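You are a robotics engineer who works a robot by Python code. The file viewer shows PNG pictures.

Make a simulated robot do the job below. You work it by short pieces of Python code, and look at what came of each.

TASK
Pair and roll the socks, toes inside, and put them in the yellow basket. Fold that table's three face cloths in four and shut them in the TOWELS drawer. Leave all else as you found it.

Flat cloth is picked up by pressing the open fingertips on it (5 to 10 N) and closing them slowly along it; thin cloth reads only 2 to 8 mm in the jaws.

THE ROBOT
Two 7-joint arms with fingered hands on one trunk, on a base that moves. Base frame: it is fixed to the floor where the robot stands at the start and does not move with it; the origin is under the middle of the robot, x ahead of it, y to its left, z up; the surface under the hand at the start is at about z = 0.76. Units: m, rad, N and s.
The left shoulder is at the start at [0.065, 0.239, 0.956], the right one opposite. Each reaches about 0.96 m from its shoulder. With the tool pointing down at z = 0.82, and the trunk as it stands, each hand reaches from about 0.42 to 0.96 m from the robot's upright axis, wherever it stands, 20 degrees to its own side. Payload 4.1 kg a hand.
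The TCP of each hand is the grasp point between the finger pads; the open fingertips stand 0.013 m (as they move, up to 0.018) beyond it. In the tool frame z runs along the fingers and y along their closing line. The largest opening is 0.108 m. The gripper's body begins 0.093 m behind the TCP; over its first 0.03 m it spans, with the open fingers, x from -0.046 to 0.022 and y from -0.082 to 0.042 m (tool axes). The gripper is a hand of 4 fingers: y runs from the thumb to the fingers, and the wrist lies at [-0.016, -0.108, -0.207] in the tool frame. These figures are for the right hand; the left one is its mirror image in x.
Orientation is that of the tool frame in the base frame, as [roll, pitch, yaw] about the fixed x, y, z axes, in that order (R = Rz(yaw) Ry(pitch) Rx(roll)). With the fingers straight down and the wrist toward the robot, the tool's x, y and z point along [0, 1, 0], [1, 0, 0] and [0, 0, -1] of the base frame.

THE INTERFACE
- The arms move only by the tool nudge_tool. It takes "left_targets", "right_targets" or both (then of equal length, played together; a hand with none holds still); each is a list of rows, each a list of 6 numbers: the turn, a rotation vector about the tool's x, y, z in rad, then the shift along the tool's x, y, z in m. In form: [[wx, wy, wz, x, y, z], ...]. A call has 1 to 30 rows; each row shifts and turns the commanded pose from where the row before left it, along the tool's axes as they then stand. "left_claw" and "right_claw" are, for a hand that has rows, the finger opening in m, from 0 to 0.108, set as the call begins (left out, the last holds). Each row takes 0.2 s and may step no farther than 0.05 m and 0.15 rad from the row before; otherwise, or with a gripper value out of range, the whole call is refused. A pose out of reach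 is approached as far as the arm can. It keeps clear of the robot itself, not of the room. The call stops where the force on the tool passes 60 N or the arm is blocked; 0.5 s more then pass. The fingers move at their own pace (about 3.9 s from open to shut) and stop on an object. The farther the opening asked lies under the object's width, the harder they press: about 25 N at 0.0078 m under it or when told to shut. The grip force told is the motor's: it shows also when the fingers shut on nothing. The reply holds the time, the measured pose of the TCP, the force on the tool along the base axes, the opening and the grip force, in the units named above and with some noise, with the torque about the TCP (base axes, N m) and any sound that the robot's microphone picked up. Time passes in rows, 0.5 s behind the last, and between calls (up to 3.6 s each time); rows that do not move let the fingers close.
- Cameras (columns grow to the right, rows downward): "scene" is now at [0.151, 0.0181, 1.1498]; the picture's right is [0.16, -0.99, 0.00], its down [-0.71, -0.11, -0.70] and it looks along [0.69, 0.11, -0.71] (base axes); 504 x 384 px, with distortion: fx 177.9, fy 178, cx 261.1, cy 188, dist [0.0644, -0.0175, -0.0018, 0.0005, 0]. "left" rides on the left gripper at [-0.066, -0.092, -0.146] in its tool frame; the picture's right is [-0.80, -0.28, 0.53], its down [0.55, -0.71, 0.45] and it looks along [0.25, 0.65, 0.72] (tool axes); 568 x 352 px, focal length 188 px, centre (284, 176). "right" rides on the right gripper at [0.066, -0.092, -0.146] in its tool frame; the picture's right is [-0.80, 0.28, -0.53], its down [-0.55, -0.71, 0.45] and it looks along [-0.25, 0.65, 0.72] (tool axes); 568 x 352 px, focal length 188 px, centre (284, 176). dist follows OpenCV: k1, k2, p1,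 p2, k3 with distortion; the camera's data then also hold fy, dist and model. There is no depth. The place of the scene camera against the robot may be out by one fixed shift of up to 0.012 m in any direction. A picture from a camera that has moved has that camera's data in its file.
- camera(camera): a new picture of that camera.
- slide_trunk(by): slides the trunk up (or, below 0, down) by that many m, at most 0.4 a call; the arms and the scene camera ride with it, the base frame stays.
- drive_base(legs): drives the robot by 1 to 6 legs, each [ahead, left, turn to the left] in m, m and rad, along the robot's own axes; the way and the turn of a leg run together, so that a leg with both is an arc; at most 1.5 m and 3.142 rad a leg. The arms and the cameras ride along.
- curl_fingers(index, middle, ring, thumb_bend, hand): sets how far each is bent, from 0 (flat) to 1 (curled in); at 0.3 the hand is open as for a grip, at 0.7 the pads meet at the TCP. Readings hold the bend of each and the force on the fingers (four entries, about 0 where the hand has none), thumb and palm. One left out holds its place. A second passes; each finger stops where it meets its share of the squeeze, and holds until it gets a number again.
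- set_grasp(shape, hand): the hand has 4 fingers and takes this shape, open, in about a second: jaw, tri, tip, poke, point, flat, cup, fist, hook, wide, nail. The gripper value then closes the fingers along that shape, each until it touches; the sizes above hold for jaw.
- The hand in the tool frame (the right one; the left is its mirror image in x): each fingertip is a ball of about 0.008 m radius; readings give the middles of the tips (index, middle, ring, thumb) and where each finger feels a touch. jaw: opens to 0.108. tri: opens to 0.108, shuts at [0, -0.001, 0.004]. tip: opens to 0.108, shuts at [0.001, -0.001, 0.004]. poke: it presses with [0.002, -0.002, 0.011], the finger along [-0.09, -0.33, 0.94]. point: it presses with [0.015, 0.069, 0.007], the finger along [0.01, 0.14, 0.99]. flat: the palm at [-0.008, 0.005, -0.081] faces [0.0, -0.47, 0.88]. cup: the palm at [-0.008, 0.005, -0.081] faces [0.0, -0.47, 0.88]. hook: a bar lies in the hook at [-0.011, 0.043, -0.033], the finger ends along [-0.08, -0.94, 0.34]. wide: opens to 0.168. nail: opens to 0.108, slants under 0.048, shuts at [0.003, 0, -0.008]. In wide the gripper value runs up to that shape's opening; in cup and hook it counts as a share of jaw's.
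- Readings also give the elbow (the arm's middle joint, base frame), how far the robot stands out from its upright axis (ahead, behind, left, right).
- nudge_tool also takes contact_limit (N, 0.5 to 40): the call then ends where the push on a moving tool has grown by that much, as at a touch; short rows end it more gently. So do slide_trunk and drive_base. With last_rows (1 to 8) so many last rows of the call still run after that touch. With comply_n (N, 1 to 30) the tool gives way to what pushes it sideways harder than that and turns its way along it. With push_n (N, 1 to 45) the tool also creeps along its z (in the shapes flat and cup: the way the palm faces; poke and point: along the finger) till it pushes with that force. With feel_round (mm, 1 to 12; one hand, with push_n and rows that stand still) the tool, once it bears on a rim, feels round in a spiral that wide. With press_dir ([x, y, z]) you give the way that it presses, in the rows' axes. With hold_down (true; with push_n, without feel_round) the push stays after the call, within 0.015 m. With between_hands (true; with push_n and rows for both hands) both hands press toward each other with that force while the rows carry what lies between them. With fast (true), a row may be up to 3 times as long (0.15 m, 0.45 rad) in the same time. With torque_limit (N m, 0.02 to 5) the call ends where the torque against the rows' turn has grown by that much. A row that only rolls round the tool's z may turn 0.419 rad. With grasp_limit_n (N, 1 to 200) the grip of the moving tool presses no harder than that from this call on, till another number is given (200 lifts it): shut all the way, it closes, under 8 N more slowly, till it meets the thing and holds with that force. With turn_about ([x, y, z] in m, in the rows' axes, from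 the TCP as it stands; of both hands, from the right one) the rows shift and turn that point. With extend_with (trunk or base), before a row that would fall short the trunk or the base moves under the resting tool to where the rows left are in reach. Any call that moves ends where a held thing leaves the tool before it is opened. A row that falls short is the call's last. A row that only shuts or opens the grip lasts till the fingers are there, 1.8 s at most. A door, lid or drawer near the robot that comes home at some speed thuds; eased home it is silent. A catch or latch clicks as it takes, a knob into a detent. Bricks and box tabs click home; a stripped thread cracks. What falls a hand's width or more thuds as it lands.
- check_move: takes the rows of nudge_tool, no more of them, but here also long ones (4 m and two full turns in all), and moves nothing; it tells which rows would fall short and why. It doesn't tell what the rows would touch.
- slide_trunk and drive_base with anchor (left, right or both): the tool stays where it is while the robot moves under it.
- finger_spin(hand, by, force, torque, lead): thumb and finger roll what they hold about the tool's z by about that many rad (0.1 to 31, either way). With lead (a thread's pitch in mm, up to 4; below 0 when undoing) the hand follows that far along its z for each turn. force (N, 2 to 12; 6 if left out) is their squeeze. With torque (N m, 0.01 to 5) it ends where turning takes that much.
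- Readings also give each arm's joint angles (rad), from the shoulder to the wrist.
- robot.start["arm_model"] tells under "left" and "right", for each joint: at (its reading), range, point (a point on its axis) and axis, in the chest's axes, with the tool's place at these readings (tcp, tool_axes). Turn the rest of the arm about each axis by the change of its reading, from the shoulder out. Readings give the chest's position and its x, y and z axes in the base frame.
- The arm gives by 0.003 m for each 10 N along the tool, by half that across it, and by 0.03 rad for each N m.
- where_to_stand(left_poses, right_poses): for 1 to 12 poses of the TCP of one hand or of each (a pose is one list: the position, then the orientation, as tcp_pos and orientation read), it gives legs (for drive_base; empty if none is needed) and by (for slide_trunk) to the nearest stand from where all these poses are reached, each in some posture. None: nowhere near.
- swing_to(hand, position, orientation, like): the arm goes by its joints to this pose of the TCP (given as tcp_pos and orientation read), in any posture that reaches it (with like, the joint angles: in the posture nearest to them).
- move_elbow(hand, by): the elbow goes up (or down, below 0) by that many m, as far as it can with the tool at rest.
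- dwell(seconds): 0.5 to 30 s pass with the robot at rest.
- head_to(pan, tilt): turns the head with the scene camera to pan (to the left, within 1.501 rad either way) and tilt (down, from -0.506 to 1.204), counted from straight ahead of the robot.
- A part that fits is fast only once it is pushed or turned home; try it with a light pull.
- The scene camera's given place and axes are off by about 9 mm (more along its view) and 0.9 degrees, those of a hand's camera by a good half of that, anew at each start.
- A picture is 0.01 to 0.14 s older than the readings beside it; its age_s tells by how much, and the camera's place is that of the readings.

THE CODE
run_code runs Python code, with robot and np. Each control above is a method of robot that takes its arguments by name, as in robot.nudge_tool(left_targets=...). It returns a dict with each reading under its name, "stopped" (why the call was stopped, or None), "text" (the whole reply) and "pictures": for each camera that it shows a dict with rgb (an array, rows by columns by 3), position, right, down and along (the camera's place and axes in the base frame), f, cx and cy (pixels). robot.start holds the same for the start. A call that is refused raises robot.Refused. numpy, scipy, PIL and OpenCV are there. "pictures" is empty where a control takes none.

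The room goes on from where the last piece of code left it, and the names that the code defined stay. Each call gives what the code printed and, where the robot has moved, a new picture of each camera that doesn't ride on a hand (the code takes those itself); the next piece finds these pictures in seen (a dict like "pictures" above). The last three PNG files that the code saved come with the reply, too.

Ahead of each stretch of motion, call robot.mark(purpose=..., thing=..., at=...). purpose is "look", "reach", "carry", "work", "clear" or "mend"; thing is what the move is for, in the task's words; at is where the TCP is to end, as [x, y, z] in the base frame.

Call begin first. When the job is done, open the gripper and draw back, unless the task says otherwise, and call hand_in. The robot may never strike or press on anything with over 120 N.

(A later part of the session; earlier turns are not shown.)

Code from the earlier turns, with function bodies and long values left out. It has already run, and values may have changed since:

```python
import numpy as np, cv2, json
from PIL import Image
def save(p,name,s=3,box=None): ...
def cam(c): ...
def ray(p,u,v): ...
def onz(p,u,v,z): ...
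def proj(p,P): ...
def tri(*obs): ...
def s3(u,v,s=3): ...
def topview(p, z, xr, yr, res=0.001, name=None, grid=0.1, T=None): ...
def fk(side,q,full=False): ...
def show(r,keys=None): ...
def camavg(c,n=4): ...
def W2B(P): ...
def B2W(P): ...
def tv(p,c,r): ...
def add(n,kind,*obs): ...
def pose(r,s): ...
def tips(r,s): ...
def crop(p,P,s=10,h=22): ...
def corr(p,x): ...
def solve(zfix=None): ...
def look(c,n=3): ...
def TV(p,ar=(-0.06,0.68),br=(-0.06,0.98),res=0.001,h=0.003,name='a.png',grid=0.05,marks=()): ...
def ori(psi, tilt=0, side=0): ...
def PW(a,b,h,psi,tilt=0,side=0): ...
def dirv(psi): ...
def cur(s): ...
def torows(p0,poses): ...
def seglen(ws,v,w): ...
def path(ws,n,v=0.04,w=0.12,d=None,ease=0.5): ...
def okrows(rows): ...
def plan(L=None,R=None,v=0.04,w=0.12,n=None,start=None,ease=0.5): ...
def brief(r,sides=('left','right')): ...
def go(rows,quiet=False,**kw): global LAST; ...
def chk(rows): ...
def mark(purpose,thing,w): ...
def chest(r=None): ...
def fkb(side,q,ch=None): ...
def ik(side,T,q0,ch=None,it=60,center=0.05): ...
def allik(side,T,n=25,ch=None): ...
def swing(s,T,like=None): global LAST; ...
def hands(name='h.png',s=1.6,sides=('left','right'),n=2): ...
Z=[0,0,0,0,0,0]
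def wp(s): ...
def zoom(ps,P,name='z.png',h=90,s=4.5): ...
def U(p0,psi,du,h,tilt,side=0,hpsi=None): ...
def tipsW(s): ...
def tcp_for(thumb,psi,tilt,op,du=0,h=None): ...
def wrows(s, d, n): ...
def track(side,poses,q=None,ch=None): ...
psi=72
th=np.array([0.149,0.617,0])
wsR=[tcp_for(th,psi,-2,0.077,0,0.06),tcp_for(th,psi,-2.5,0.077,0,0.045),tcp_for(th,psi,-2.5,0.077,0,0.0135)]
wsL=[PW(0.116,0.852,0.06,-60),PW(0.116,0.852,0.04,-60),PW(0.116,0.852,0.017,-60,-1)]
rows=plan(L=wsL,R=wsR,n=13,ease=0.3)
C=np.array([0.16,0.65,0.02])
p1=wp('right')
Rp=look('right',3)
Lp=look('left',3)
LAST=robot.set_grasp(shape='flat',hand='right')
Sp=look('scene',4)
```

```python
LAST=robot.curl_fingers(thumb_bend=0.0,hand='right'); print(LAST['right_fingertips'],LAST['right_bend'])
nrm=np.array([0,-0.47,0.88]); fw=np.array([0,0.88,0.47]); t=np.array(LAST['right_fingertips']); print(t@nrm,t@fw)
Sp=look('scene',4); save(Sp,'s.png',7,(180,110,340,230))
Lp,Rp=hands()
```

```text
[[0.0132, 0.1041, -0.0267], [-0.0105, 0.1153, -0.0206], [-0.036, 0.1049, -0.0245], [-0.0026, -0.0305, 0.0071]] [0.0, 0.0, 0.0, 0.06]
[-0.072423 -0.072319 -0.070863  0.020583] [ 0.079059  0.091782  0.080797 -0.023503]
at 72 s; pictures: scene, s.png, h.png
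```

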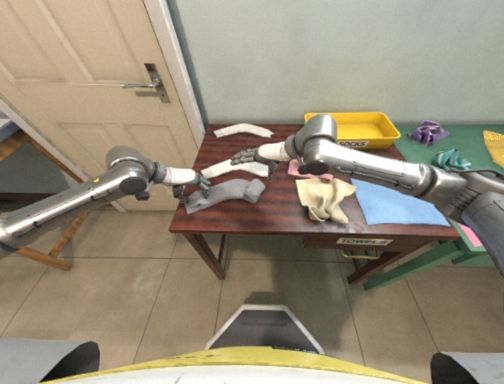

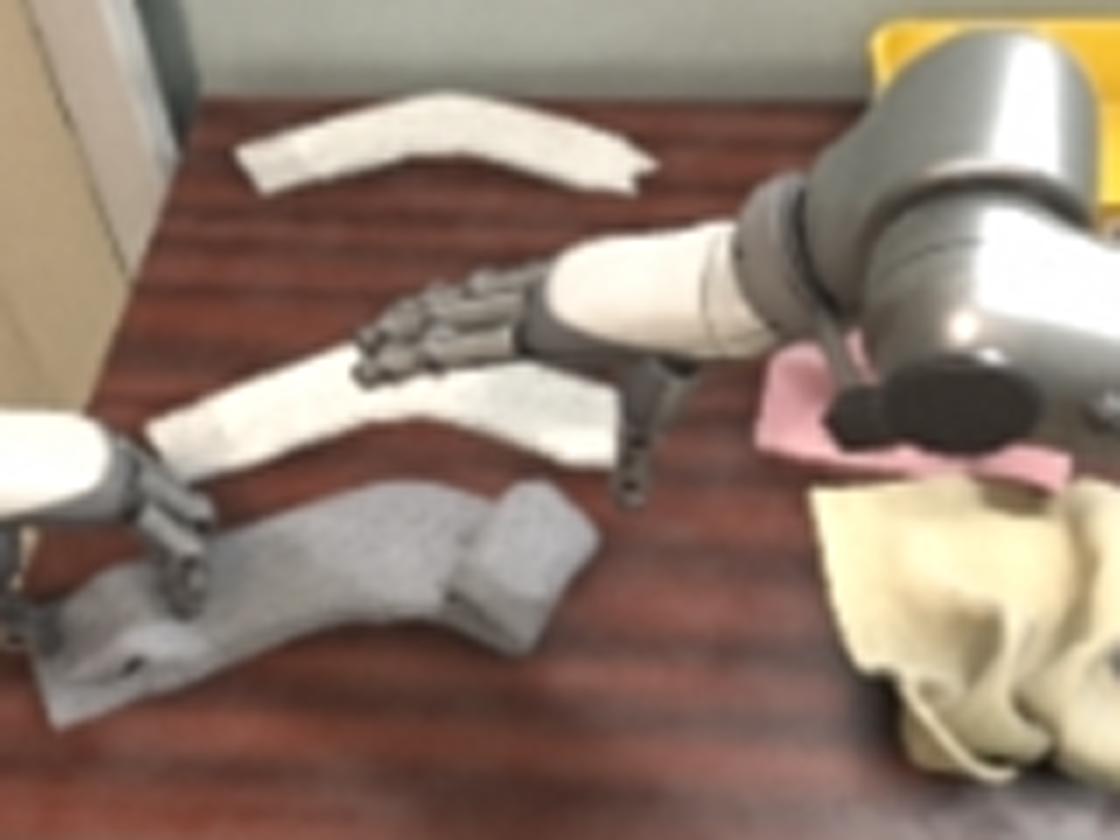

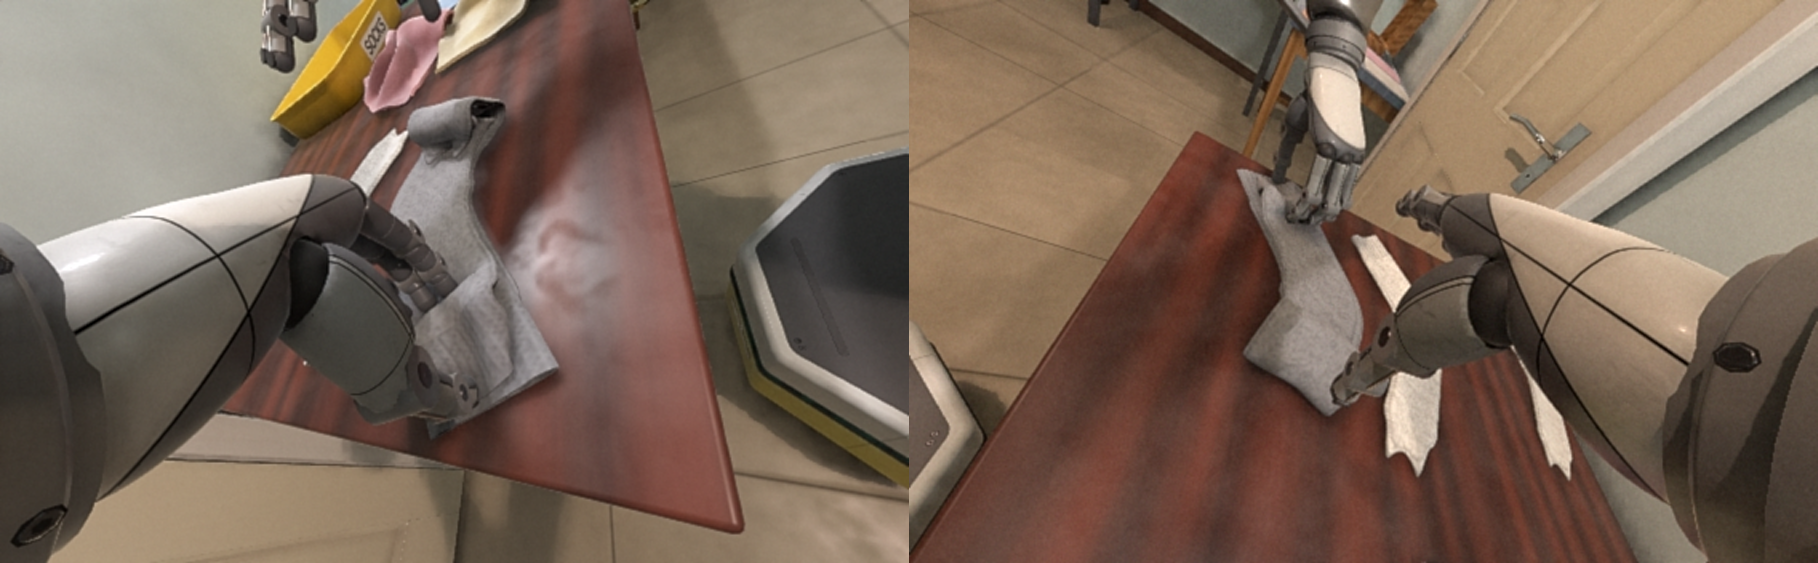

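```python
def triW(*obs):
    X,e=tri(*obs); return B2W(X).round(4),e
print(triW((Rp,*s3(334,355,1.6)),(Lp,*s3(503,103,1.6))))
print(triW((Rp,*s3(334,355,1.6)),(Sp,180+530/7-.4,110+652/7-.4)))
def sideview(p,P0,psi,ur=(-0.08,0.08),hr=(-0.01,0.08),res=0.00025,grid=0.01):
    # the upright plane through P0 along heading psi, seen from its near side (u grows to the left)
    us=np.arange(ur[1],ur[0],-res);hs=np.arange(hr[1],hr[0],-res);Hh,Uu=np.meshgrid(hs,us,indexing='ij')
    P=np.array([P0[0],P0[1],0])+Uu.reshape(-1,1)*dirv(psi)+Hh.reshape(-1,1)*np.array([0,0,1])
    uv=proj(p,W2B(P)).reshape(Hh.shape+(2,)).astype(np.float32)
    im=cv2.remap(np.ascontiguousarray(p['rgb']),uv[...,0],uv[...,1],cv2.INTER_CUBIC).astype(np.float32)
    lo,hi=np.percentile(im,[0.5,99.5]); im=np.clip((im-lo)/(hi-lo)*255,0,255).astype(np.uint8); ov=im.copy()
    for x in np.arange(np.ceil(hr[0]/grid)*grid,hr[1],grid):
        r_=int((hr[1]-x)/res);cv2.line(ov,(0,r_),(ov.shape[1],r_),(0,255,255),1);cv2.putText(ov,'%.0f'%(x*100),(0,r_),0,0.5,(0,255,0),2)
    for x in np.arange(np.ceil(ur[0]/grid)*grid,ur[1],grid):
        c_=int((ur[1]-x)/res);cv2.line(ov,(c_,0),(c_,ov.shape[0]),(0,255,255),1);cv2.putText(ov,'%.0f'%(x*100),(c_,12),0,0.5,(0,255,0),2)
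    return cv2.addWeighted(im,0.7,ov,0.3,0)
Lp=look('left',5);Rp=look('right',5);Sp=look('scene',5)
P0=(0.119,0.665)
Image.fromarray(np.hstack([sideview(p,P0,68,(-0.06,0.07)) for p in(Lp,Rp,Sp)])).save('z.png')
Image.fromarray(np.hstack([TV(p,(0.06,0.28),(0.56,0.82),0.0004,h=0.025,name=None) for p in(Rp,Sp)])).save('a.png')
```

```text
(array([0.1035, 0.6333, 0.0123]), [0.0007, 0.0007])
(array([0.1038, 0.6352, 0.0087]), [0.0003, 0.0003])
at 72 s; pictures: z.png, a.png
```

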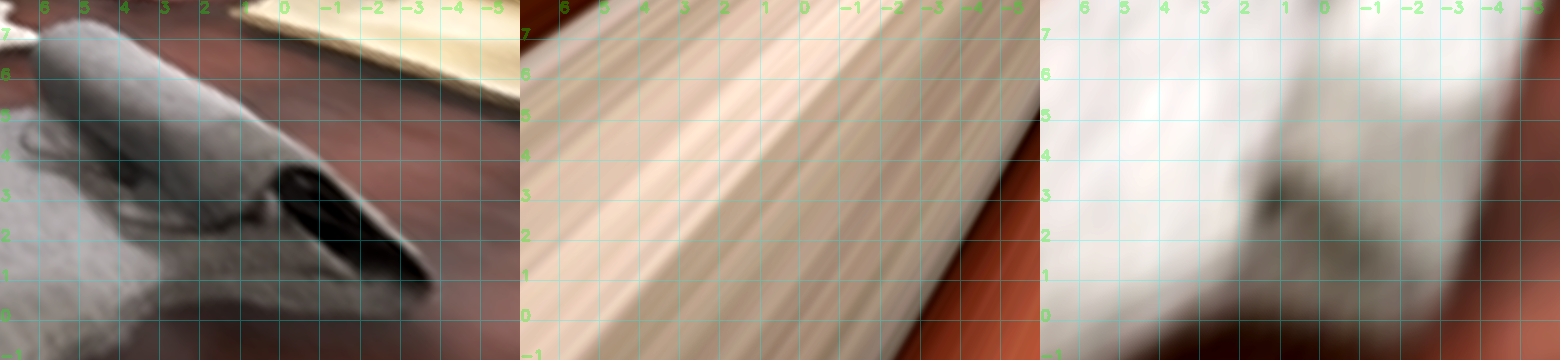

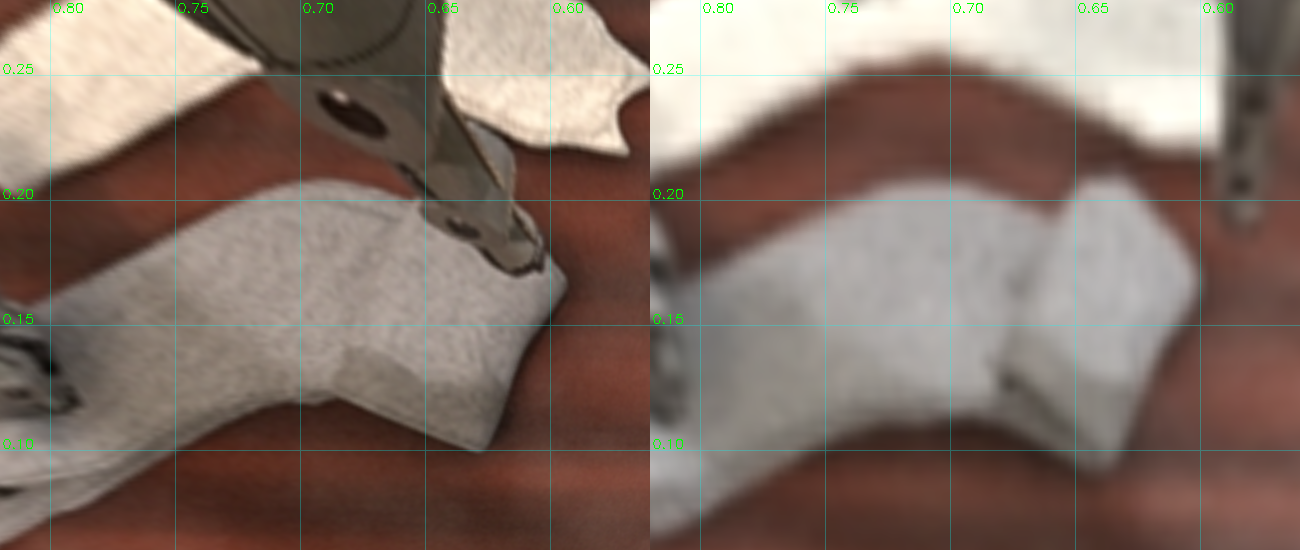

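```python
FT=np.array([-0.0115,0.108,-0.019])   # middle of the flat right hand's fingertips
def fpose(p,psi,du,h,pitch=20,F=None):
    R=ori(psi,pitch-28); q=np.array([p[0],p[1],h])+dirv(psi)*du
    return (W2B(q)-R@(FT if F is None else F),R)
c=(0.157,0.65)
mark('work','grey pair',B2W(fpose(c,74,0.055,0.036)[0]))
LAST=robot.set_grasp(shape='flat',hand='right')
rows=plan(R=[fpose(c,70,-0.028,0.06),fpose(c,70,-0.024,0.034)],v=0.025); go(rows,quiet=True)
Lp1=look('left',2)
rows=plan(R=[fpose(c,71,0.0,0.037),fpose(c,73,0.025,0.038),fpose(c,75,0.052,0.036)],v=0.008); go(rows); print(tipsW('right').round(3))
Rp=look('right',3);Lp=look('left',3);Sp=look('scene',4)
C=np.array([0.16,0.68,0.02])
zoom([Lp1,Lp,Sp],C,h=70,s=4.3)
```

```text
t 77.3 stopped: None
  right W [0.1317 0.603  0.0024] psi 75.0 tilt -7.9 side 0.1 F [-1.7, -2.4, -1.6] open 0.0 grip 0.1 ff [0.0, 0.1, 0.0, 0.0, 0.0, 0.0] q [0.78, 0.72, -1.09, 2.04, 0.99, -0.86, 0.04]
  extra {"right joints allow a turn about the tool's z of": [1.92, -3.491]}
[[0.145 0.702 0.043]
 [0.171 0.708 0.039]
 [0.192 0.69  0.042]
 [0.131 0.654 0.04 ]]
at 77 s; pictures: scene, z.png
```

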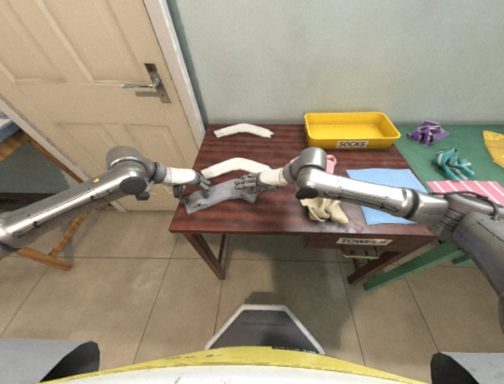

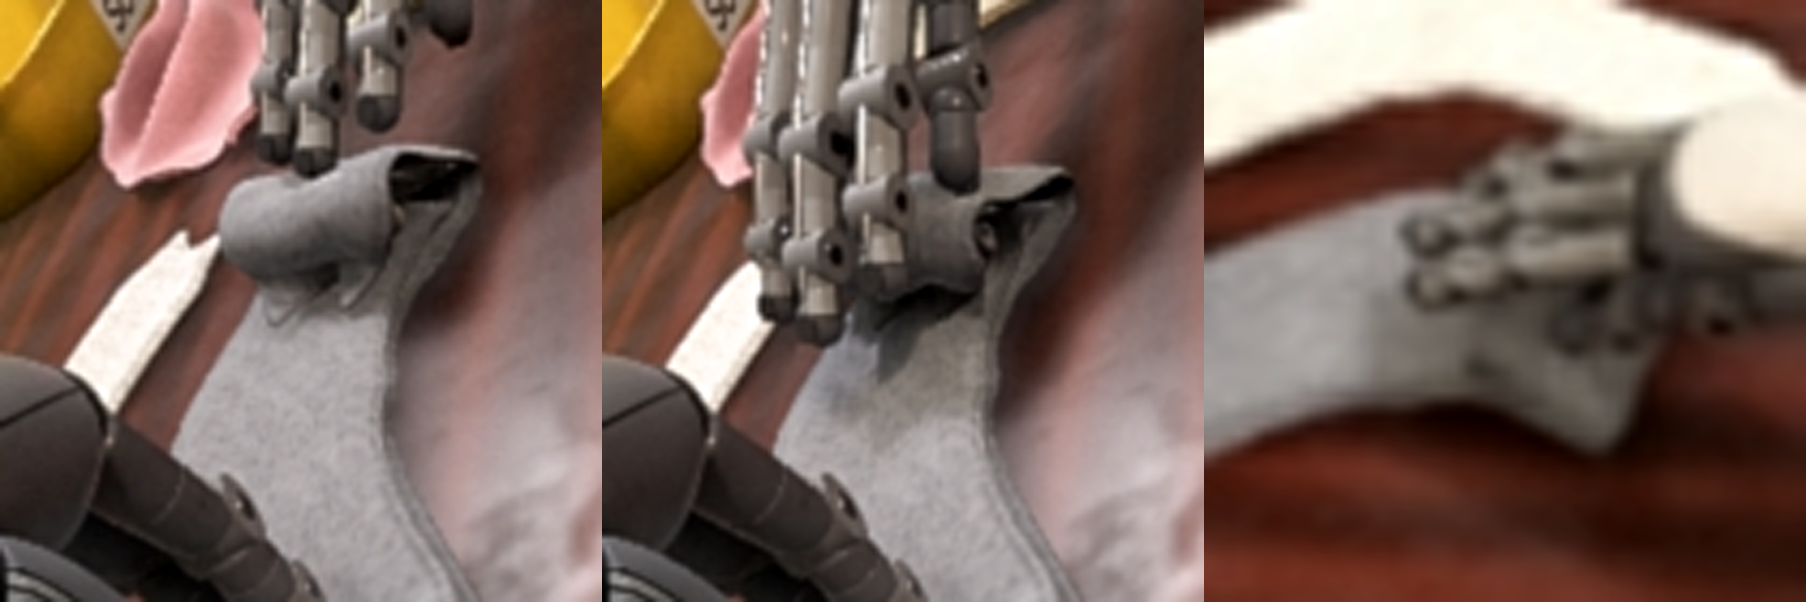

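```python
FT=np.array([-0.0115,0.109,-0.021])
rows=plan(R=[fpose(c,74,0.035,0.048),fpose(c,72,-0.005,0.046),fpose(c,72,-0.014,0.034),fpose(c,72,-0.012,0.022)],v=0.016); go(rows,quiet=True); print(tipsW('right').round(3))
Lp1=look('left',2);Sp1=look('scene',3)
rows=plan(R=[fpose(c,73,0.01,0.025),fpose(c,75,0.035,0.027),fpose(c,77,0.062,0.027)],v=0.008); go(rows); print(tipsW('right').round(3))
Rp=look('right',3);Lp=look('left',3);Sp=look('scene',4)
zoom([Lp1,Lp,Sp],C,h=70,s=4.3);zoom([Sp1,Rp],C,'z2.png',h=70,s=4.3)
```

```text
[[0.128 0.641 0.027]
 [0.156 0.644 0.023]
 [0.175 0.627 0.026]
 [0.112 0.593 0.023]]
t 82.3 stopped: None
  right W [ 0.1364  0.611  -0.0101] psi 76.6 tilt -7.8 side 0.1 F [-3.1, -1.4, -0.7] open 0.0 grip 0.0 ff [0.0, 0.1, 0.0, 0.1, 0.0, 0.0] q [0.79, 0.69, -1.1, 1.99, 1.01, -0.84, -0.01]
  extra {"right joints allow a turn about the tool's z of": [2.094, -3.316]}
[[0.147 0.711 0.03 ]
 [0.174 0.716 0.026]
 [0.194 0.7   0.03 ]
 [0.134 0.662 0.027]]
at 82 s; pictures: scene, z.png, z2.png
```

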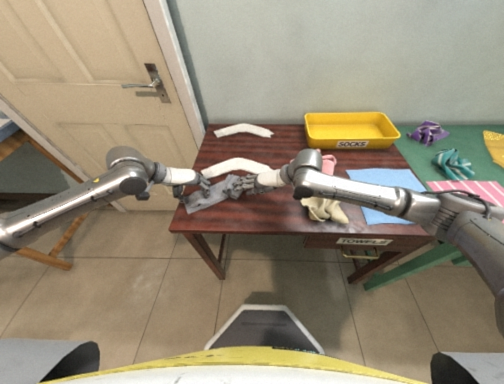

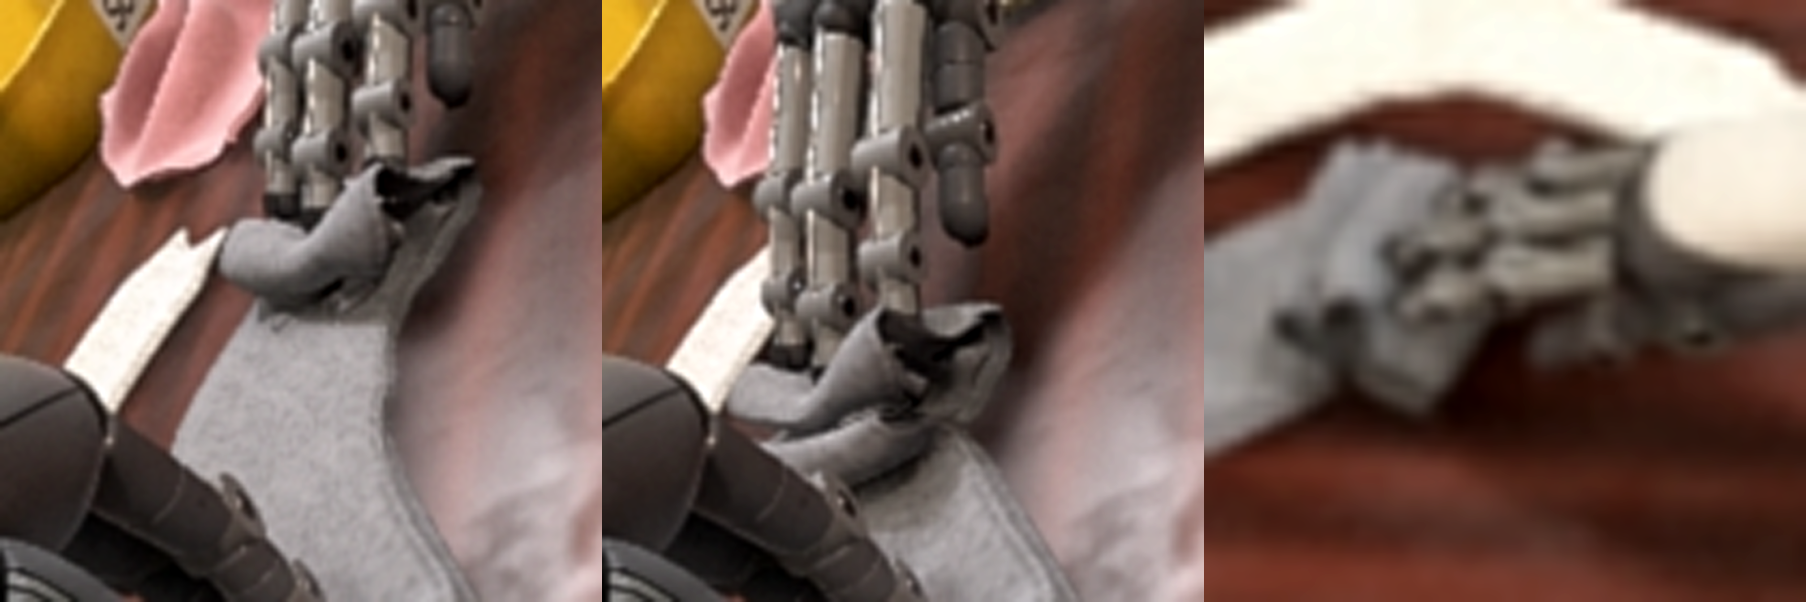

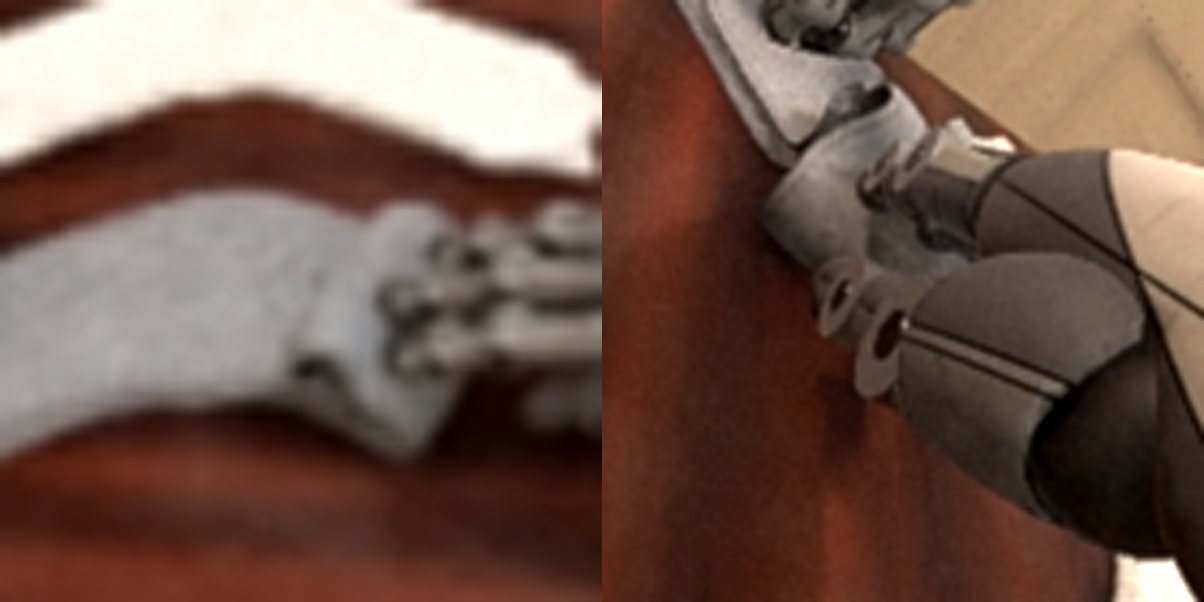

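```python
mark('mend','grey pair',B2W(fpose(c,72,-0.014,0.023)[0]))
rows=plan(R=[fpose(c,76,0.055,0.023),fpose(c,74,0.02,0.022),fpose(c,72,-0.016,0.022),fpose(c,72,-0.024,0.04),fpose(c,72,-0.03,0.10)],v=0.012); go(rows); 
Rp=look('right',3);Lp=look('left',3);Sp=look('scene',4)
C=np.array([0.16,0.66,0.02])
zoom([Rp,Lp,Sp],C,h=70,s=4.3)
TV(Sp,(0.02,0.28),(0.48,0.94),0.0005,h=0.012);
```

```text
t 85.6 stopped: None
  right W [0.1043 0.5245 0.064 ] psi 72.2 tilt -8.1 side 0.0 F [-0.2, -1.1, -0.8] open 0.0 grip 0.0 ff [0.1, 0.0, 0.1, 0.1, 0.1, 0.1] q [0.75, 0.97, -0.98, 2.27, 1.08, -0.87, 0.1]
  extra {"right joints allow a turn about the tool's z of": [1.571, -3.665]}
at 86 s; pictures: scene, z.png, a.png
```

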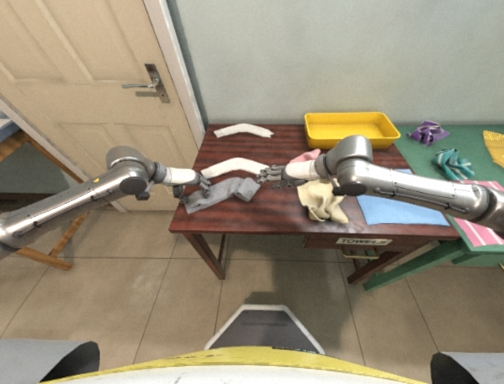

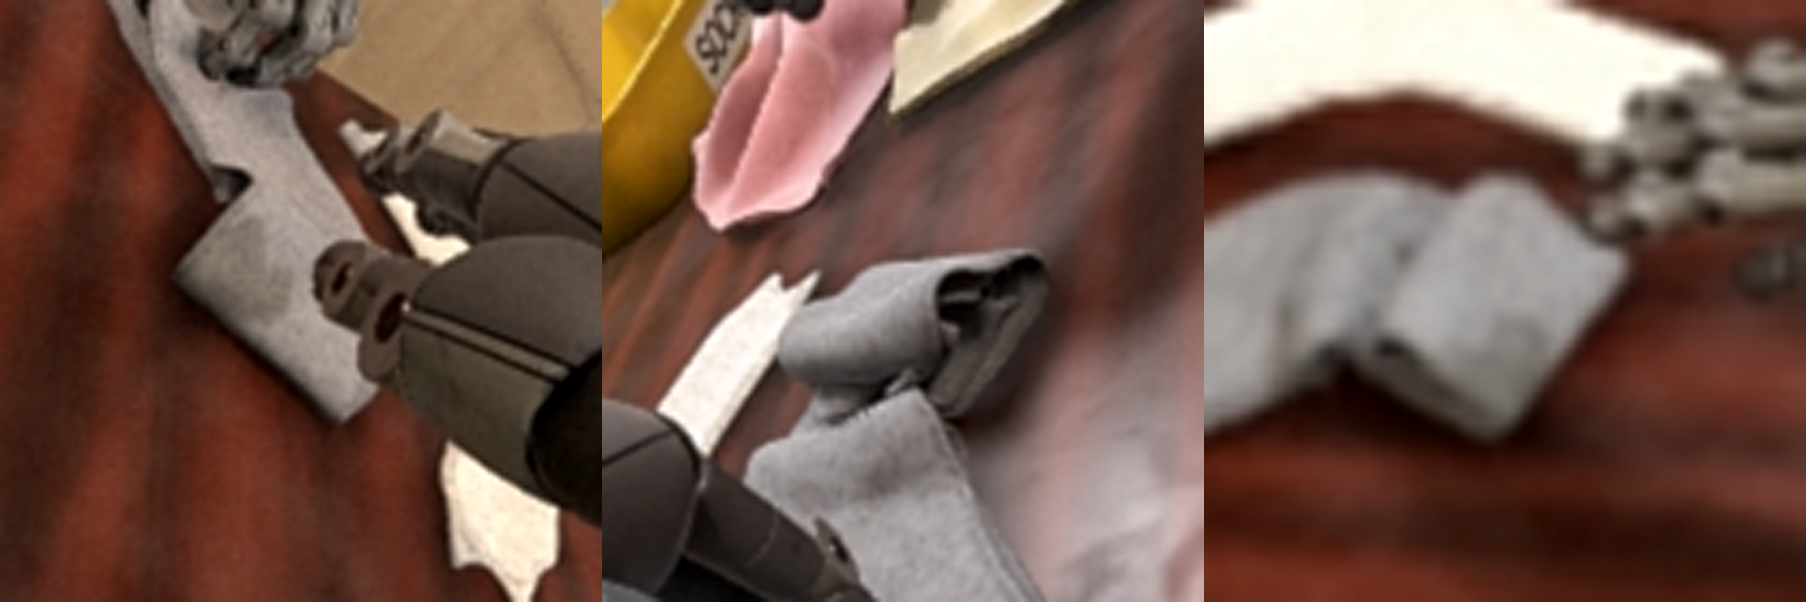

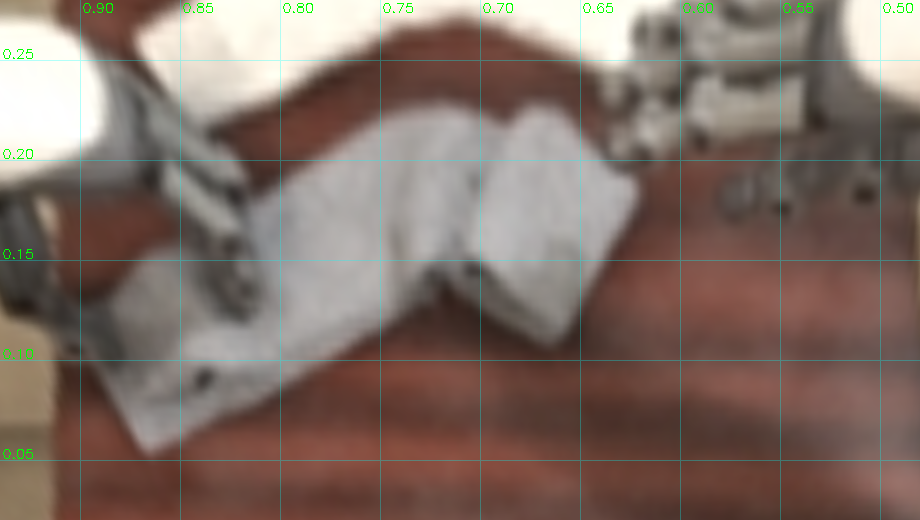

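```python
mark('clear','grey pair',(0.13,0.39,0.13))
go(plan(R=[PW(0.11,0.47,0.10,74,-4),PW(0.13,0.39,0.13,78,0)],v=0.03),quiet=True)
LAST=robot.set_grasp(shape='jaw',hand='right')
mark('work','cuffs of the grey pair',(0.125,0.837,0.016))
go(dict(left_targets=[[0,0,0,0,0.0019,0]]*9+[Z]*3),push_n=7,left_claw=0)
print(tipsW('left').round(3))
Lp,Rp=hands()
```

```text
t 91.4 stopped: None
  left W [0.1248 0.8371 0.0176] psi -59.9 tilt -0.8 side 0.0 F [-0.8, 0.4, 6.4] open 0.0 grip 25.1 ff [0.1, 0.0, 0.0, 0.0, 0.1, 0.1] q [0.42, 1.07, -0.63, 2.17, 1.18, -1.01, -0.12]
  extra {'left_mean force': [-0.57, -0.1, 6.52], 'right_mean force': [0.07, -2.27, -1.85], "left joints allow a turn about the tool's z of": [3.491, -1.745]}
[[0.117 0.829 0.014]
 [0.136 0.837 0.013]
 [0.148 0.85  0.017]
 [0.117 0.851 0.014]]
at 92 s; pictures: scene, h.png
```

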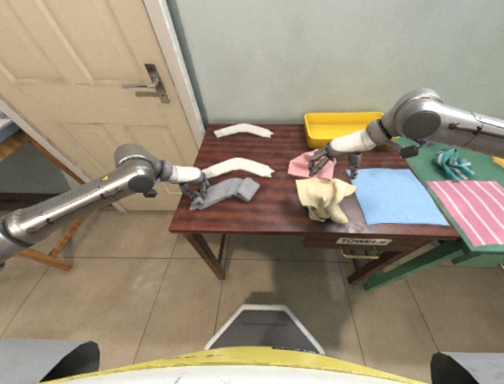

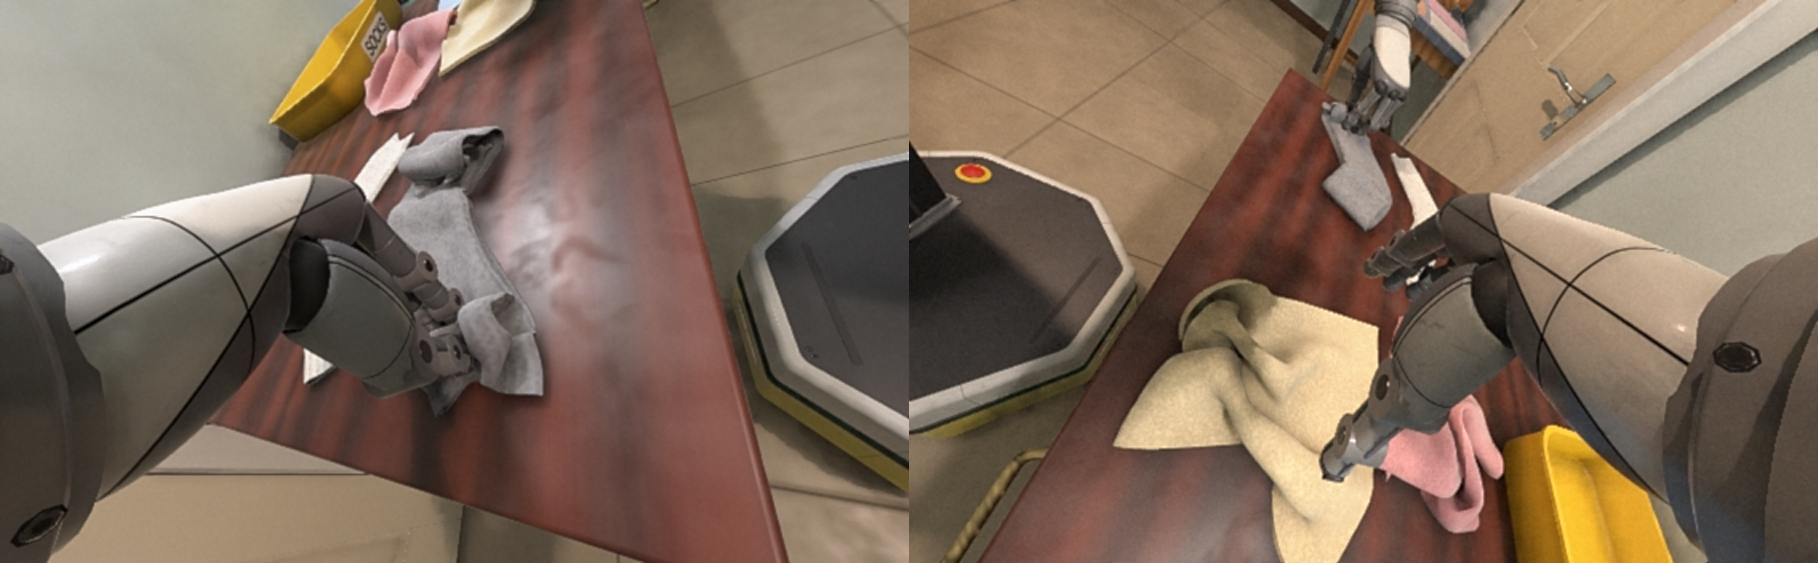

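```python
mark('work','grey pair',(0.135,0.612,0.05))
rows=plan(L=[PW(0.122,0.835,0.055,-62,0),PW(0.14,0.797,0.115,-75,3),PW(0.165,0.72,0.147,-93,8),PW(0.152,0.65,0.118,-108,14),PW(0.136,0.614,0.062,-114,20)],v=0.02,w=0.1)
chk(rows);go(rows)
Rp=look('right',3);Lp=look('left',3);Sp=look('scene',4)
zoom([Lp,Rp,Sp],C,h=70,s=4.3)
```

```text
18 rows: every row is in reach
left fingertips at the last pose, as now bent (base frame): [[0.829, 0.709, 0.834], [0.846, 0.697, 0.832], [0.861, 0.69, 0.838], [0.847, 0.718, 0.84]]
t 96.7 stopped: None
  left W [0.1356 0.6136 0.0598] psi -113.9 tilt 19.9 side -0.2 F [0.0, -0.4, -1.1] open 0.0 grip 25.4 ff [0.1, 0.1, 0.0, 0.0, 0.0, 0.1] q [1.08, 0.55, -1.04, 1.9, 1.4, -1.51, -0.54]
  extra {"left joints allow a turn about the tool's z of": [1.745, -1.92]}
at 97 s; pictures: scene, z.png
```

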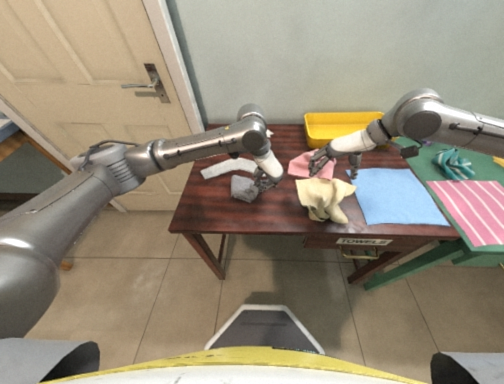

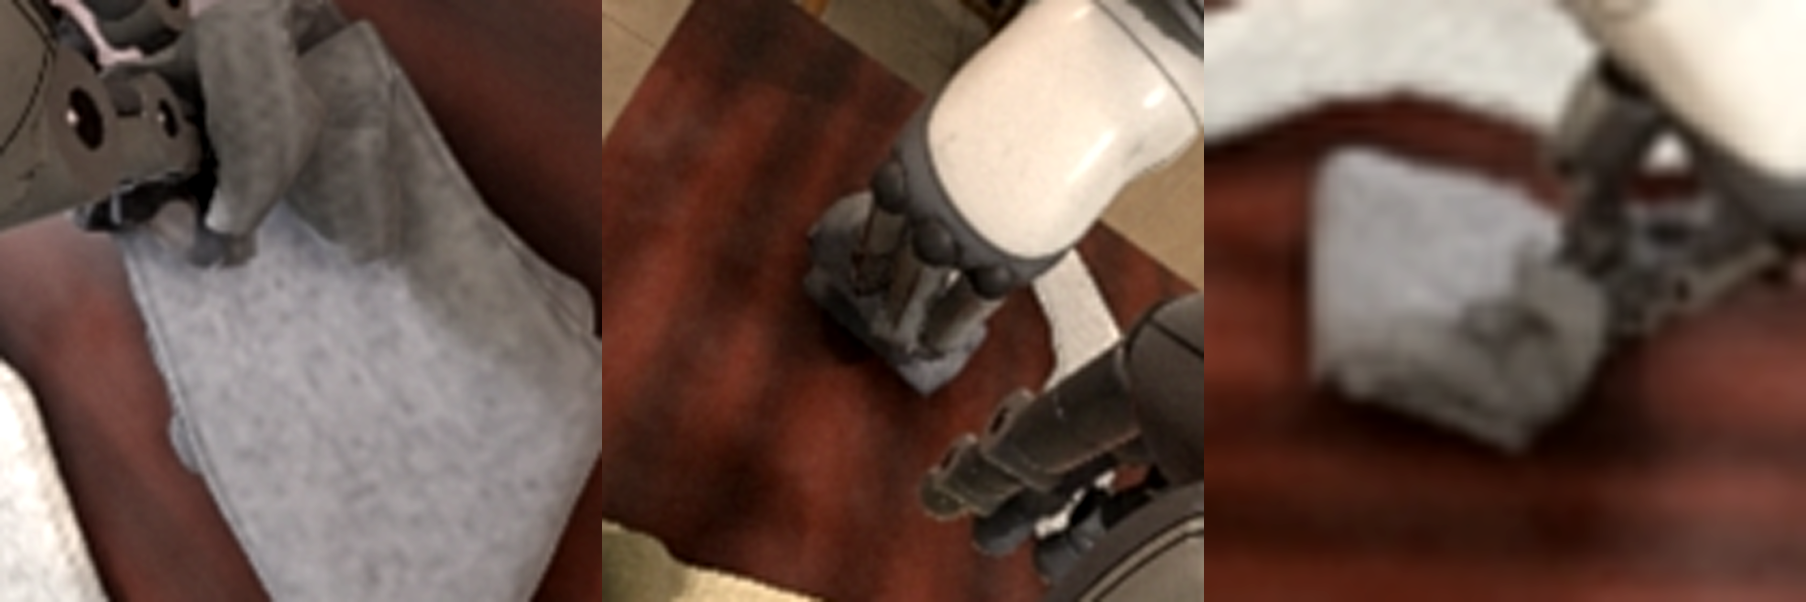

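```python
go(plan(L=[PW(0.127,0.595,0.04,-114,26),PW(0.122,0.584,0.027,-114,30)],v=0.01),quiet=True)
Sp1=look('scene',3)
mark('clear','grey pair',(0.11,0.56,0.08))
go(plan(L=[PW(0.118,0.575,0.03,-114,22),PW(0.112,0.562,0.032,-114,12),PW(0.10,0.535,0.034,-114,4),PW(0.098,0.53,0.06,-113,0),PW(0.125,0.595,0.10,-110,5)],n=14,ease=0.2,v=0.01,w=0.2),left_claw=0.04)
Rp=look('right',3);Lp=look('left',3);Sp=look('scene',4)
C=np.array([0.15,0.63,0.02])
zoom([Lp,Rp,Sp],C,h=80,s=3.7)
Image.fromarray(np.hstack([TV(p,(0.04,0.28),(0.5,0.78),0.0004,h=0.02,name=None) for p in(Lp,Sp)])).save('a.png')
```

```text
t 101.5 stopped: None
  left W [0.1253 0.5956 0.0999] psi -110.1 tilt 4.8 side -0.2 F [-1.0, -0.1, -1.0] open 0.0409 grip 0.0 ff [0.1, 0.0, 0.0, 0.1, 0.0, 0.0] q [1.02, 0.59, -0.88, 1.93, 1.54, -1.41, -0.54]
  extra {"left joints allow a turn about the tool's z of": [2.793, -1.92]}
at 102 s; pictures: scene, z.png, a.png
```

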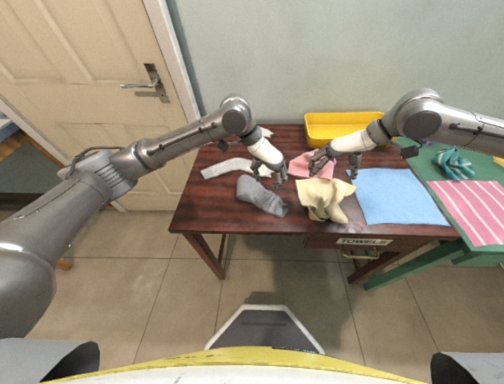

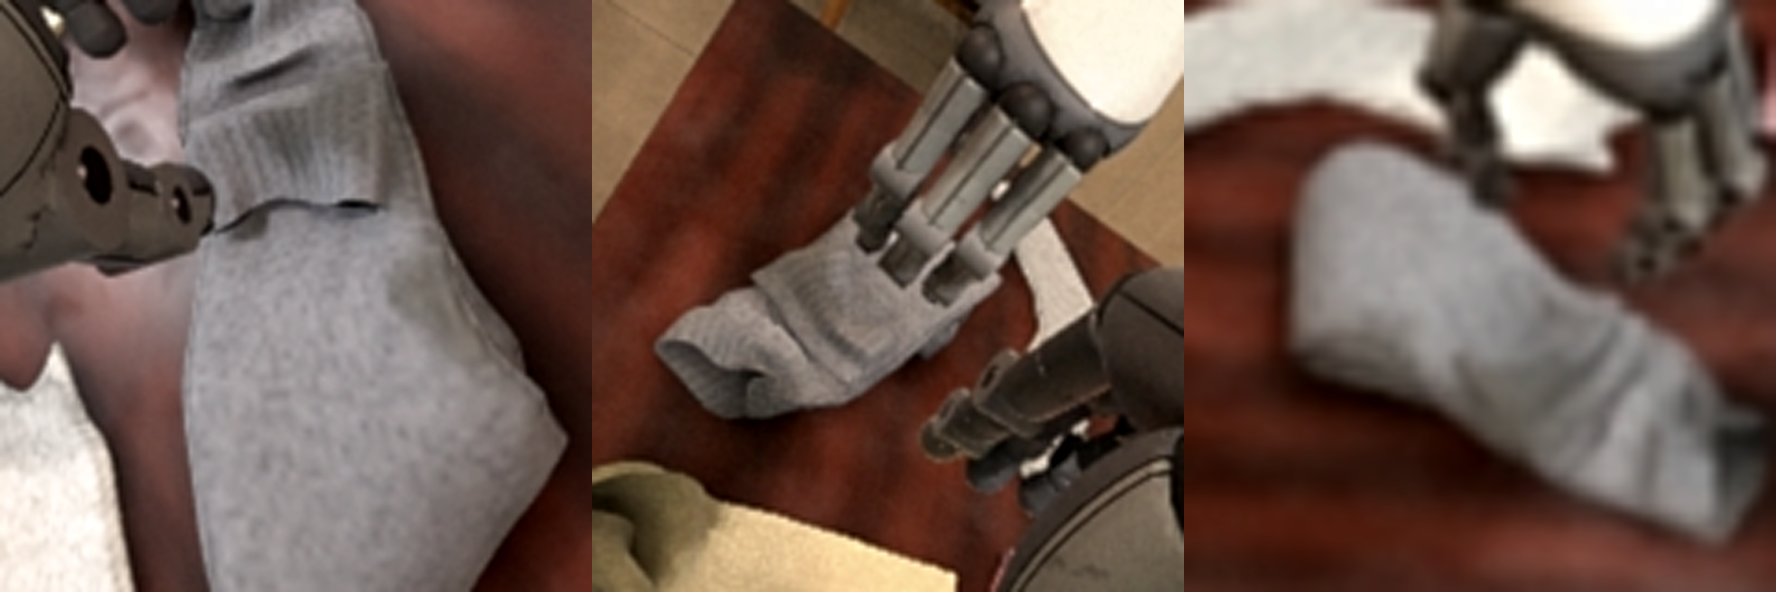

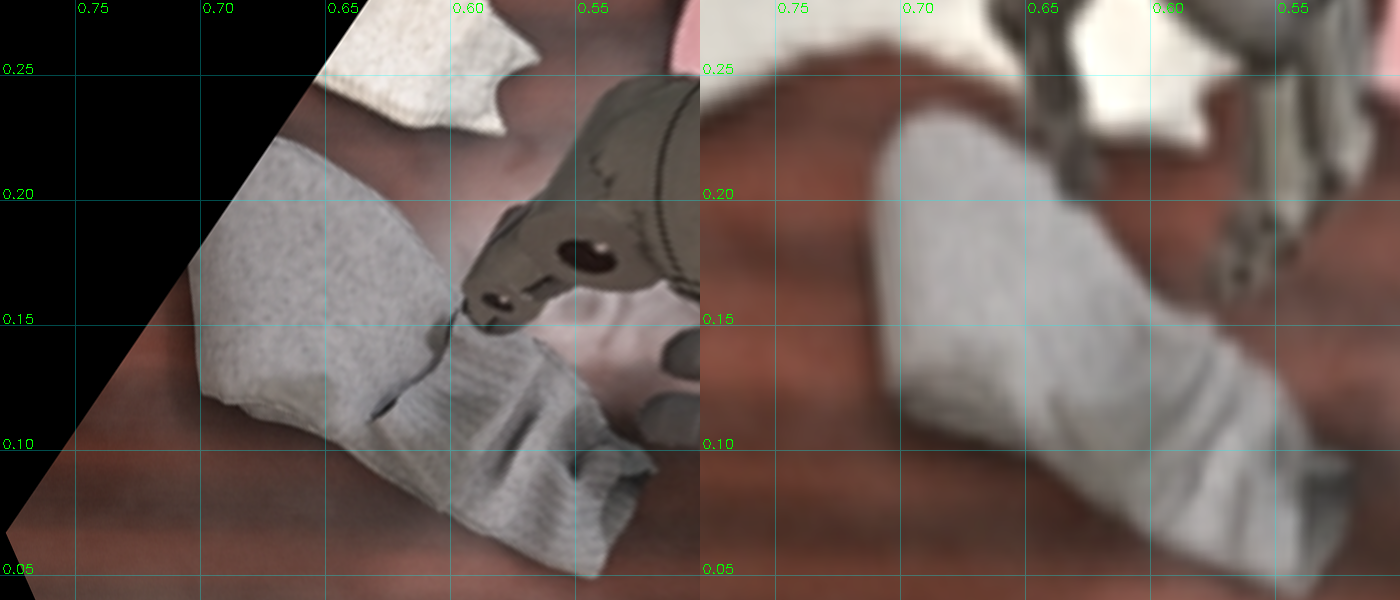

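```python
def two(thumb,fing,xoff=0):
    # pose and opening that put the thumb's ball at `thumb` and the middle between index and middle balls at `fing` (table frame)
    t=np.array(thumb,float);f=np.array(fing,float);d=f-t;L=np.linalg.norm(d)
    psi=np.degrees(np.arctan2(d[1],d[0]));tilt=np.degrees(np.arcsin(-d[2]/L));R=ori(psi,tilt)
    return (W2B((t+f)/2)-R@np.array([xoff,0,0.0035]),R),L-0.016
th=(0.147,0.640,0.042)
A,o1=two(th,(0.127,0.607,0.028));B,o2=two(th,(0.110,0.580,0.023));Cc,o3=two(th,(0.092,0.552,0.022));print(o1,o2,o3)
mark('work','cuff of the grey pair',B2W(Cc[0]))
go(plan(L=[(A[0]+[0,0,0.025],A[1]),A],v=0.012),left_claw=o1,quiet=True)
Rp1=look('right',2);Lp1=look('left',2)
go(plan(L=[B,Cc],n=12,ease=0,v=0.001,w=10),left_claw=o3); print(tipsW('left').round(3))
Rp=look('right',3);Lp=look('left',3);Sp=look('scene',4)
C=np.array([0.12,0.6,0.02])
zoom([Lp1,Rp1],C,'z1.png',h=80,s=3.7);zoom([Lp,Rp,Sp],C,h=80,s=3.7)
```

```text
0.0250487515035476 0.05700684899377596 0.08968348972285119
t 106.1 stopped: None
  left W [0.1195 0.5948 0.0356] psi -121.9 tilt 11.0 side 0.2 F [-0.1, -0.7, -1.5] open 0.0809 grip 0.1 ff [0.0, 0.0, 0.0, 0.1, 0.0, 0.0] q [1.01, 0.53, -1.01, 1.87, 1.47, -1.44, -0.74]
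  extra {"left joints allow a turn about the tool's z of": [1.745, -2.443]}
[[0.089 0.562 0.022]
 [0.105 0.553 0.024]
 [0.121 0.546 0.027]
 [0.148 0.631 0.042]]
at 107 s; pictures: scene, z1.png, z.png
```

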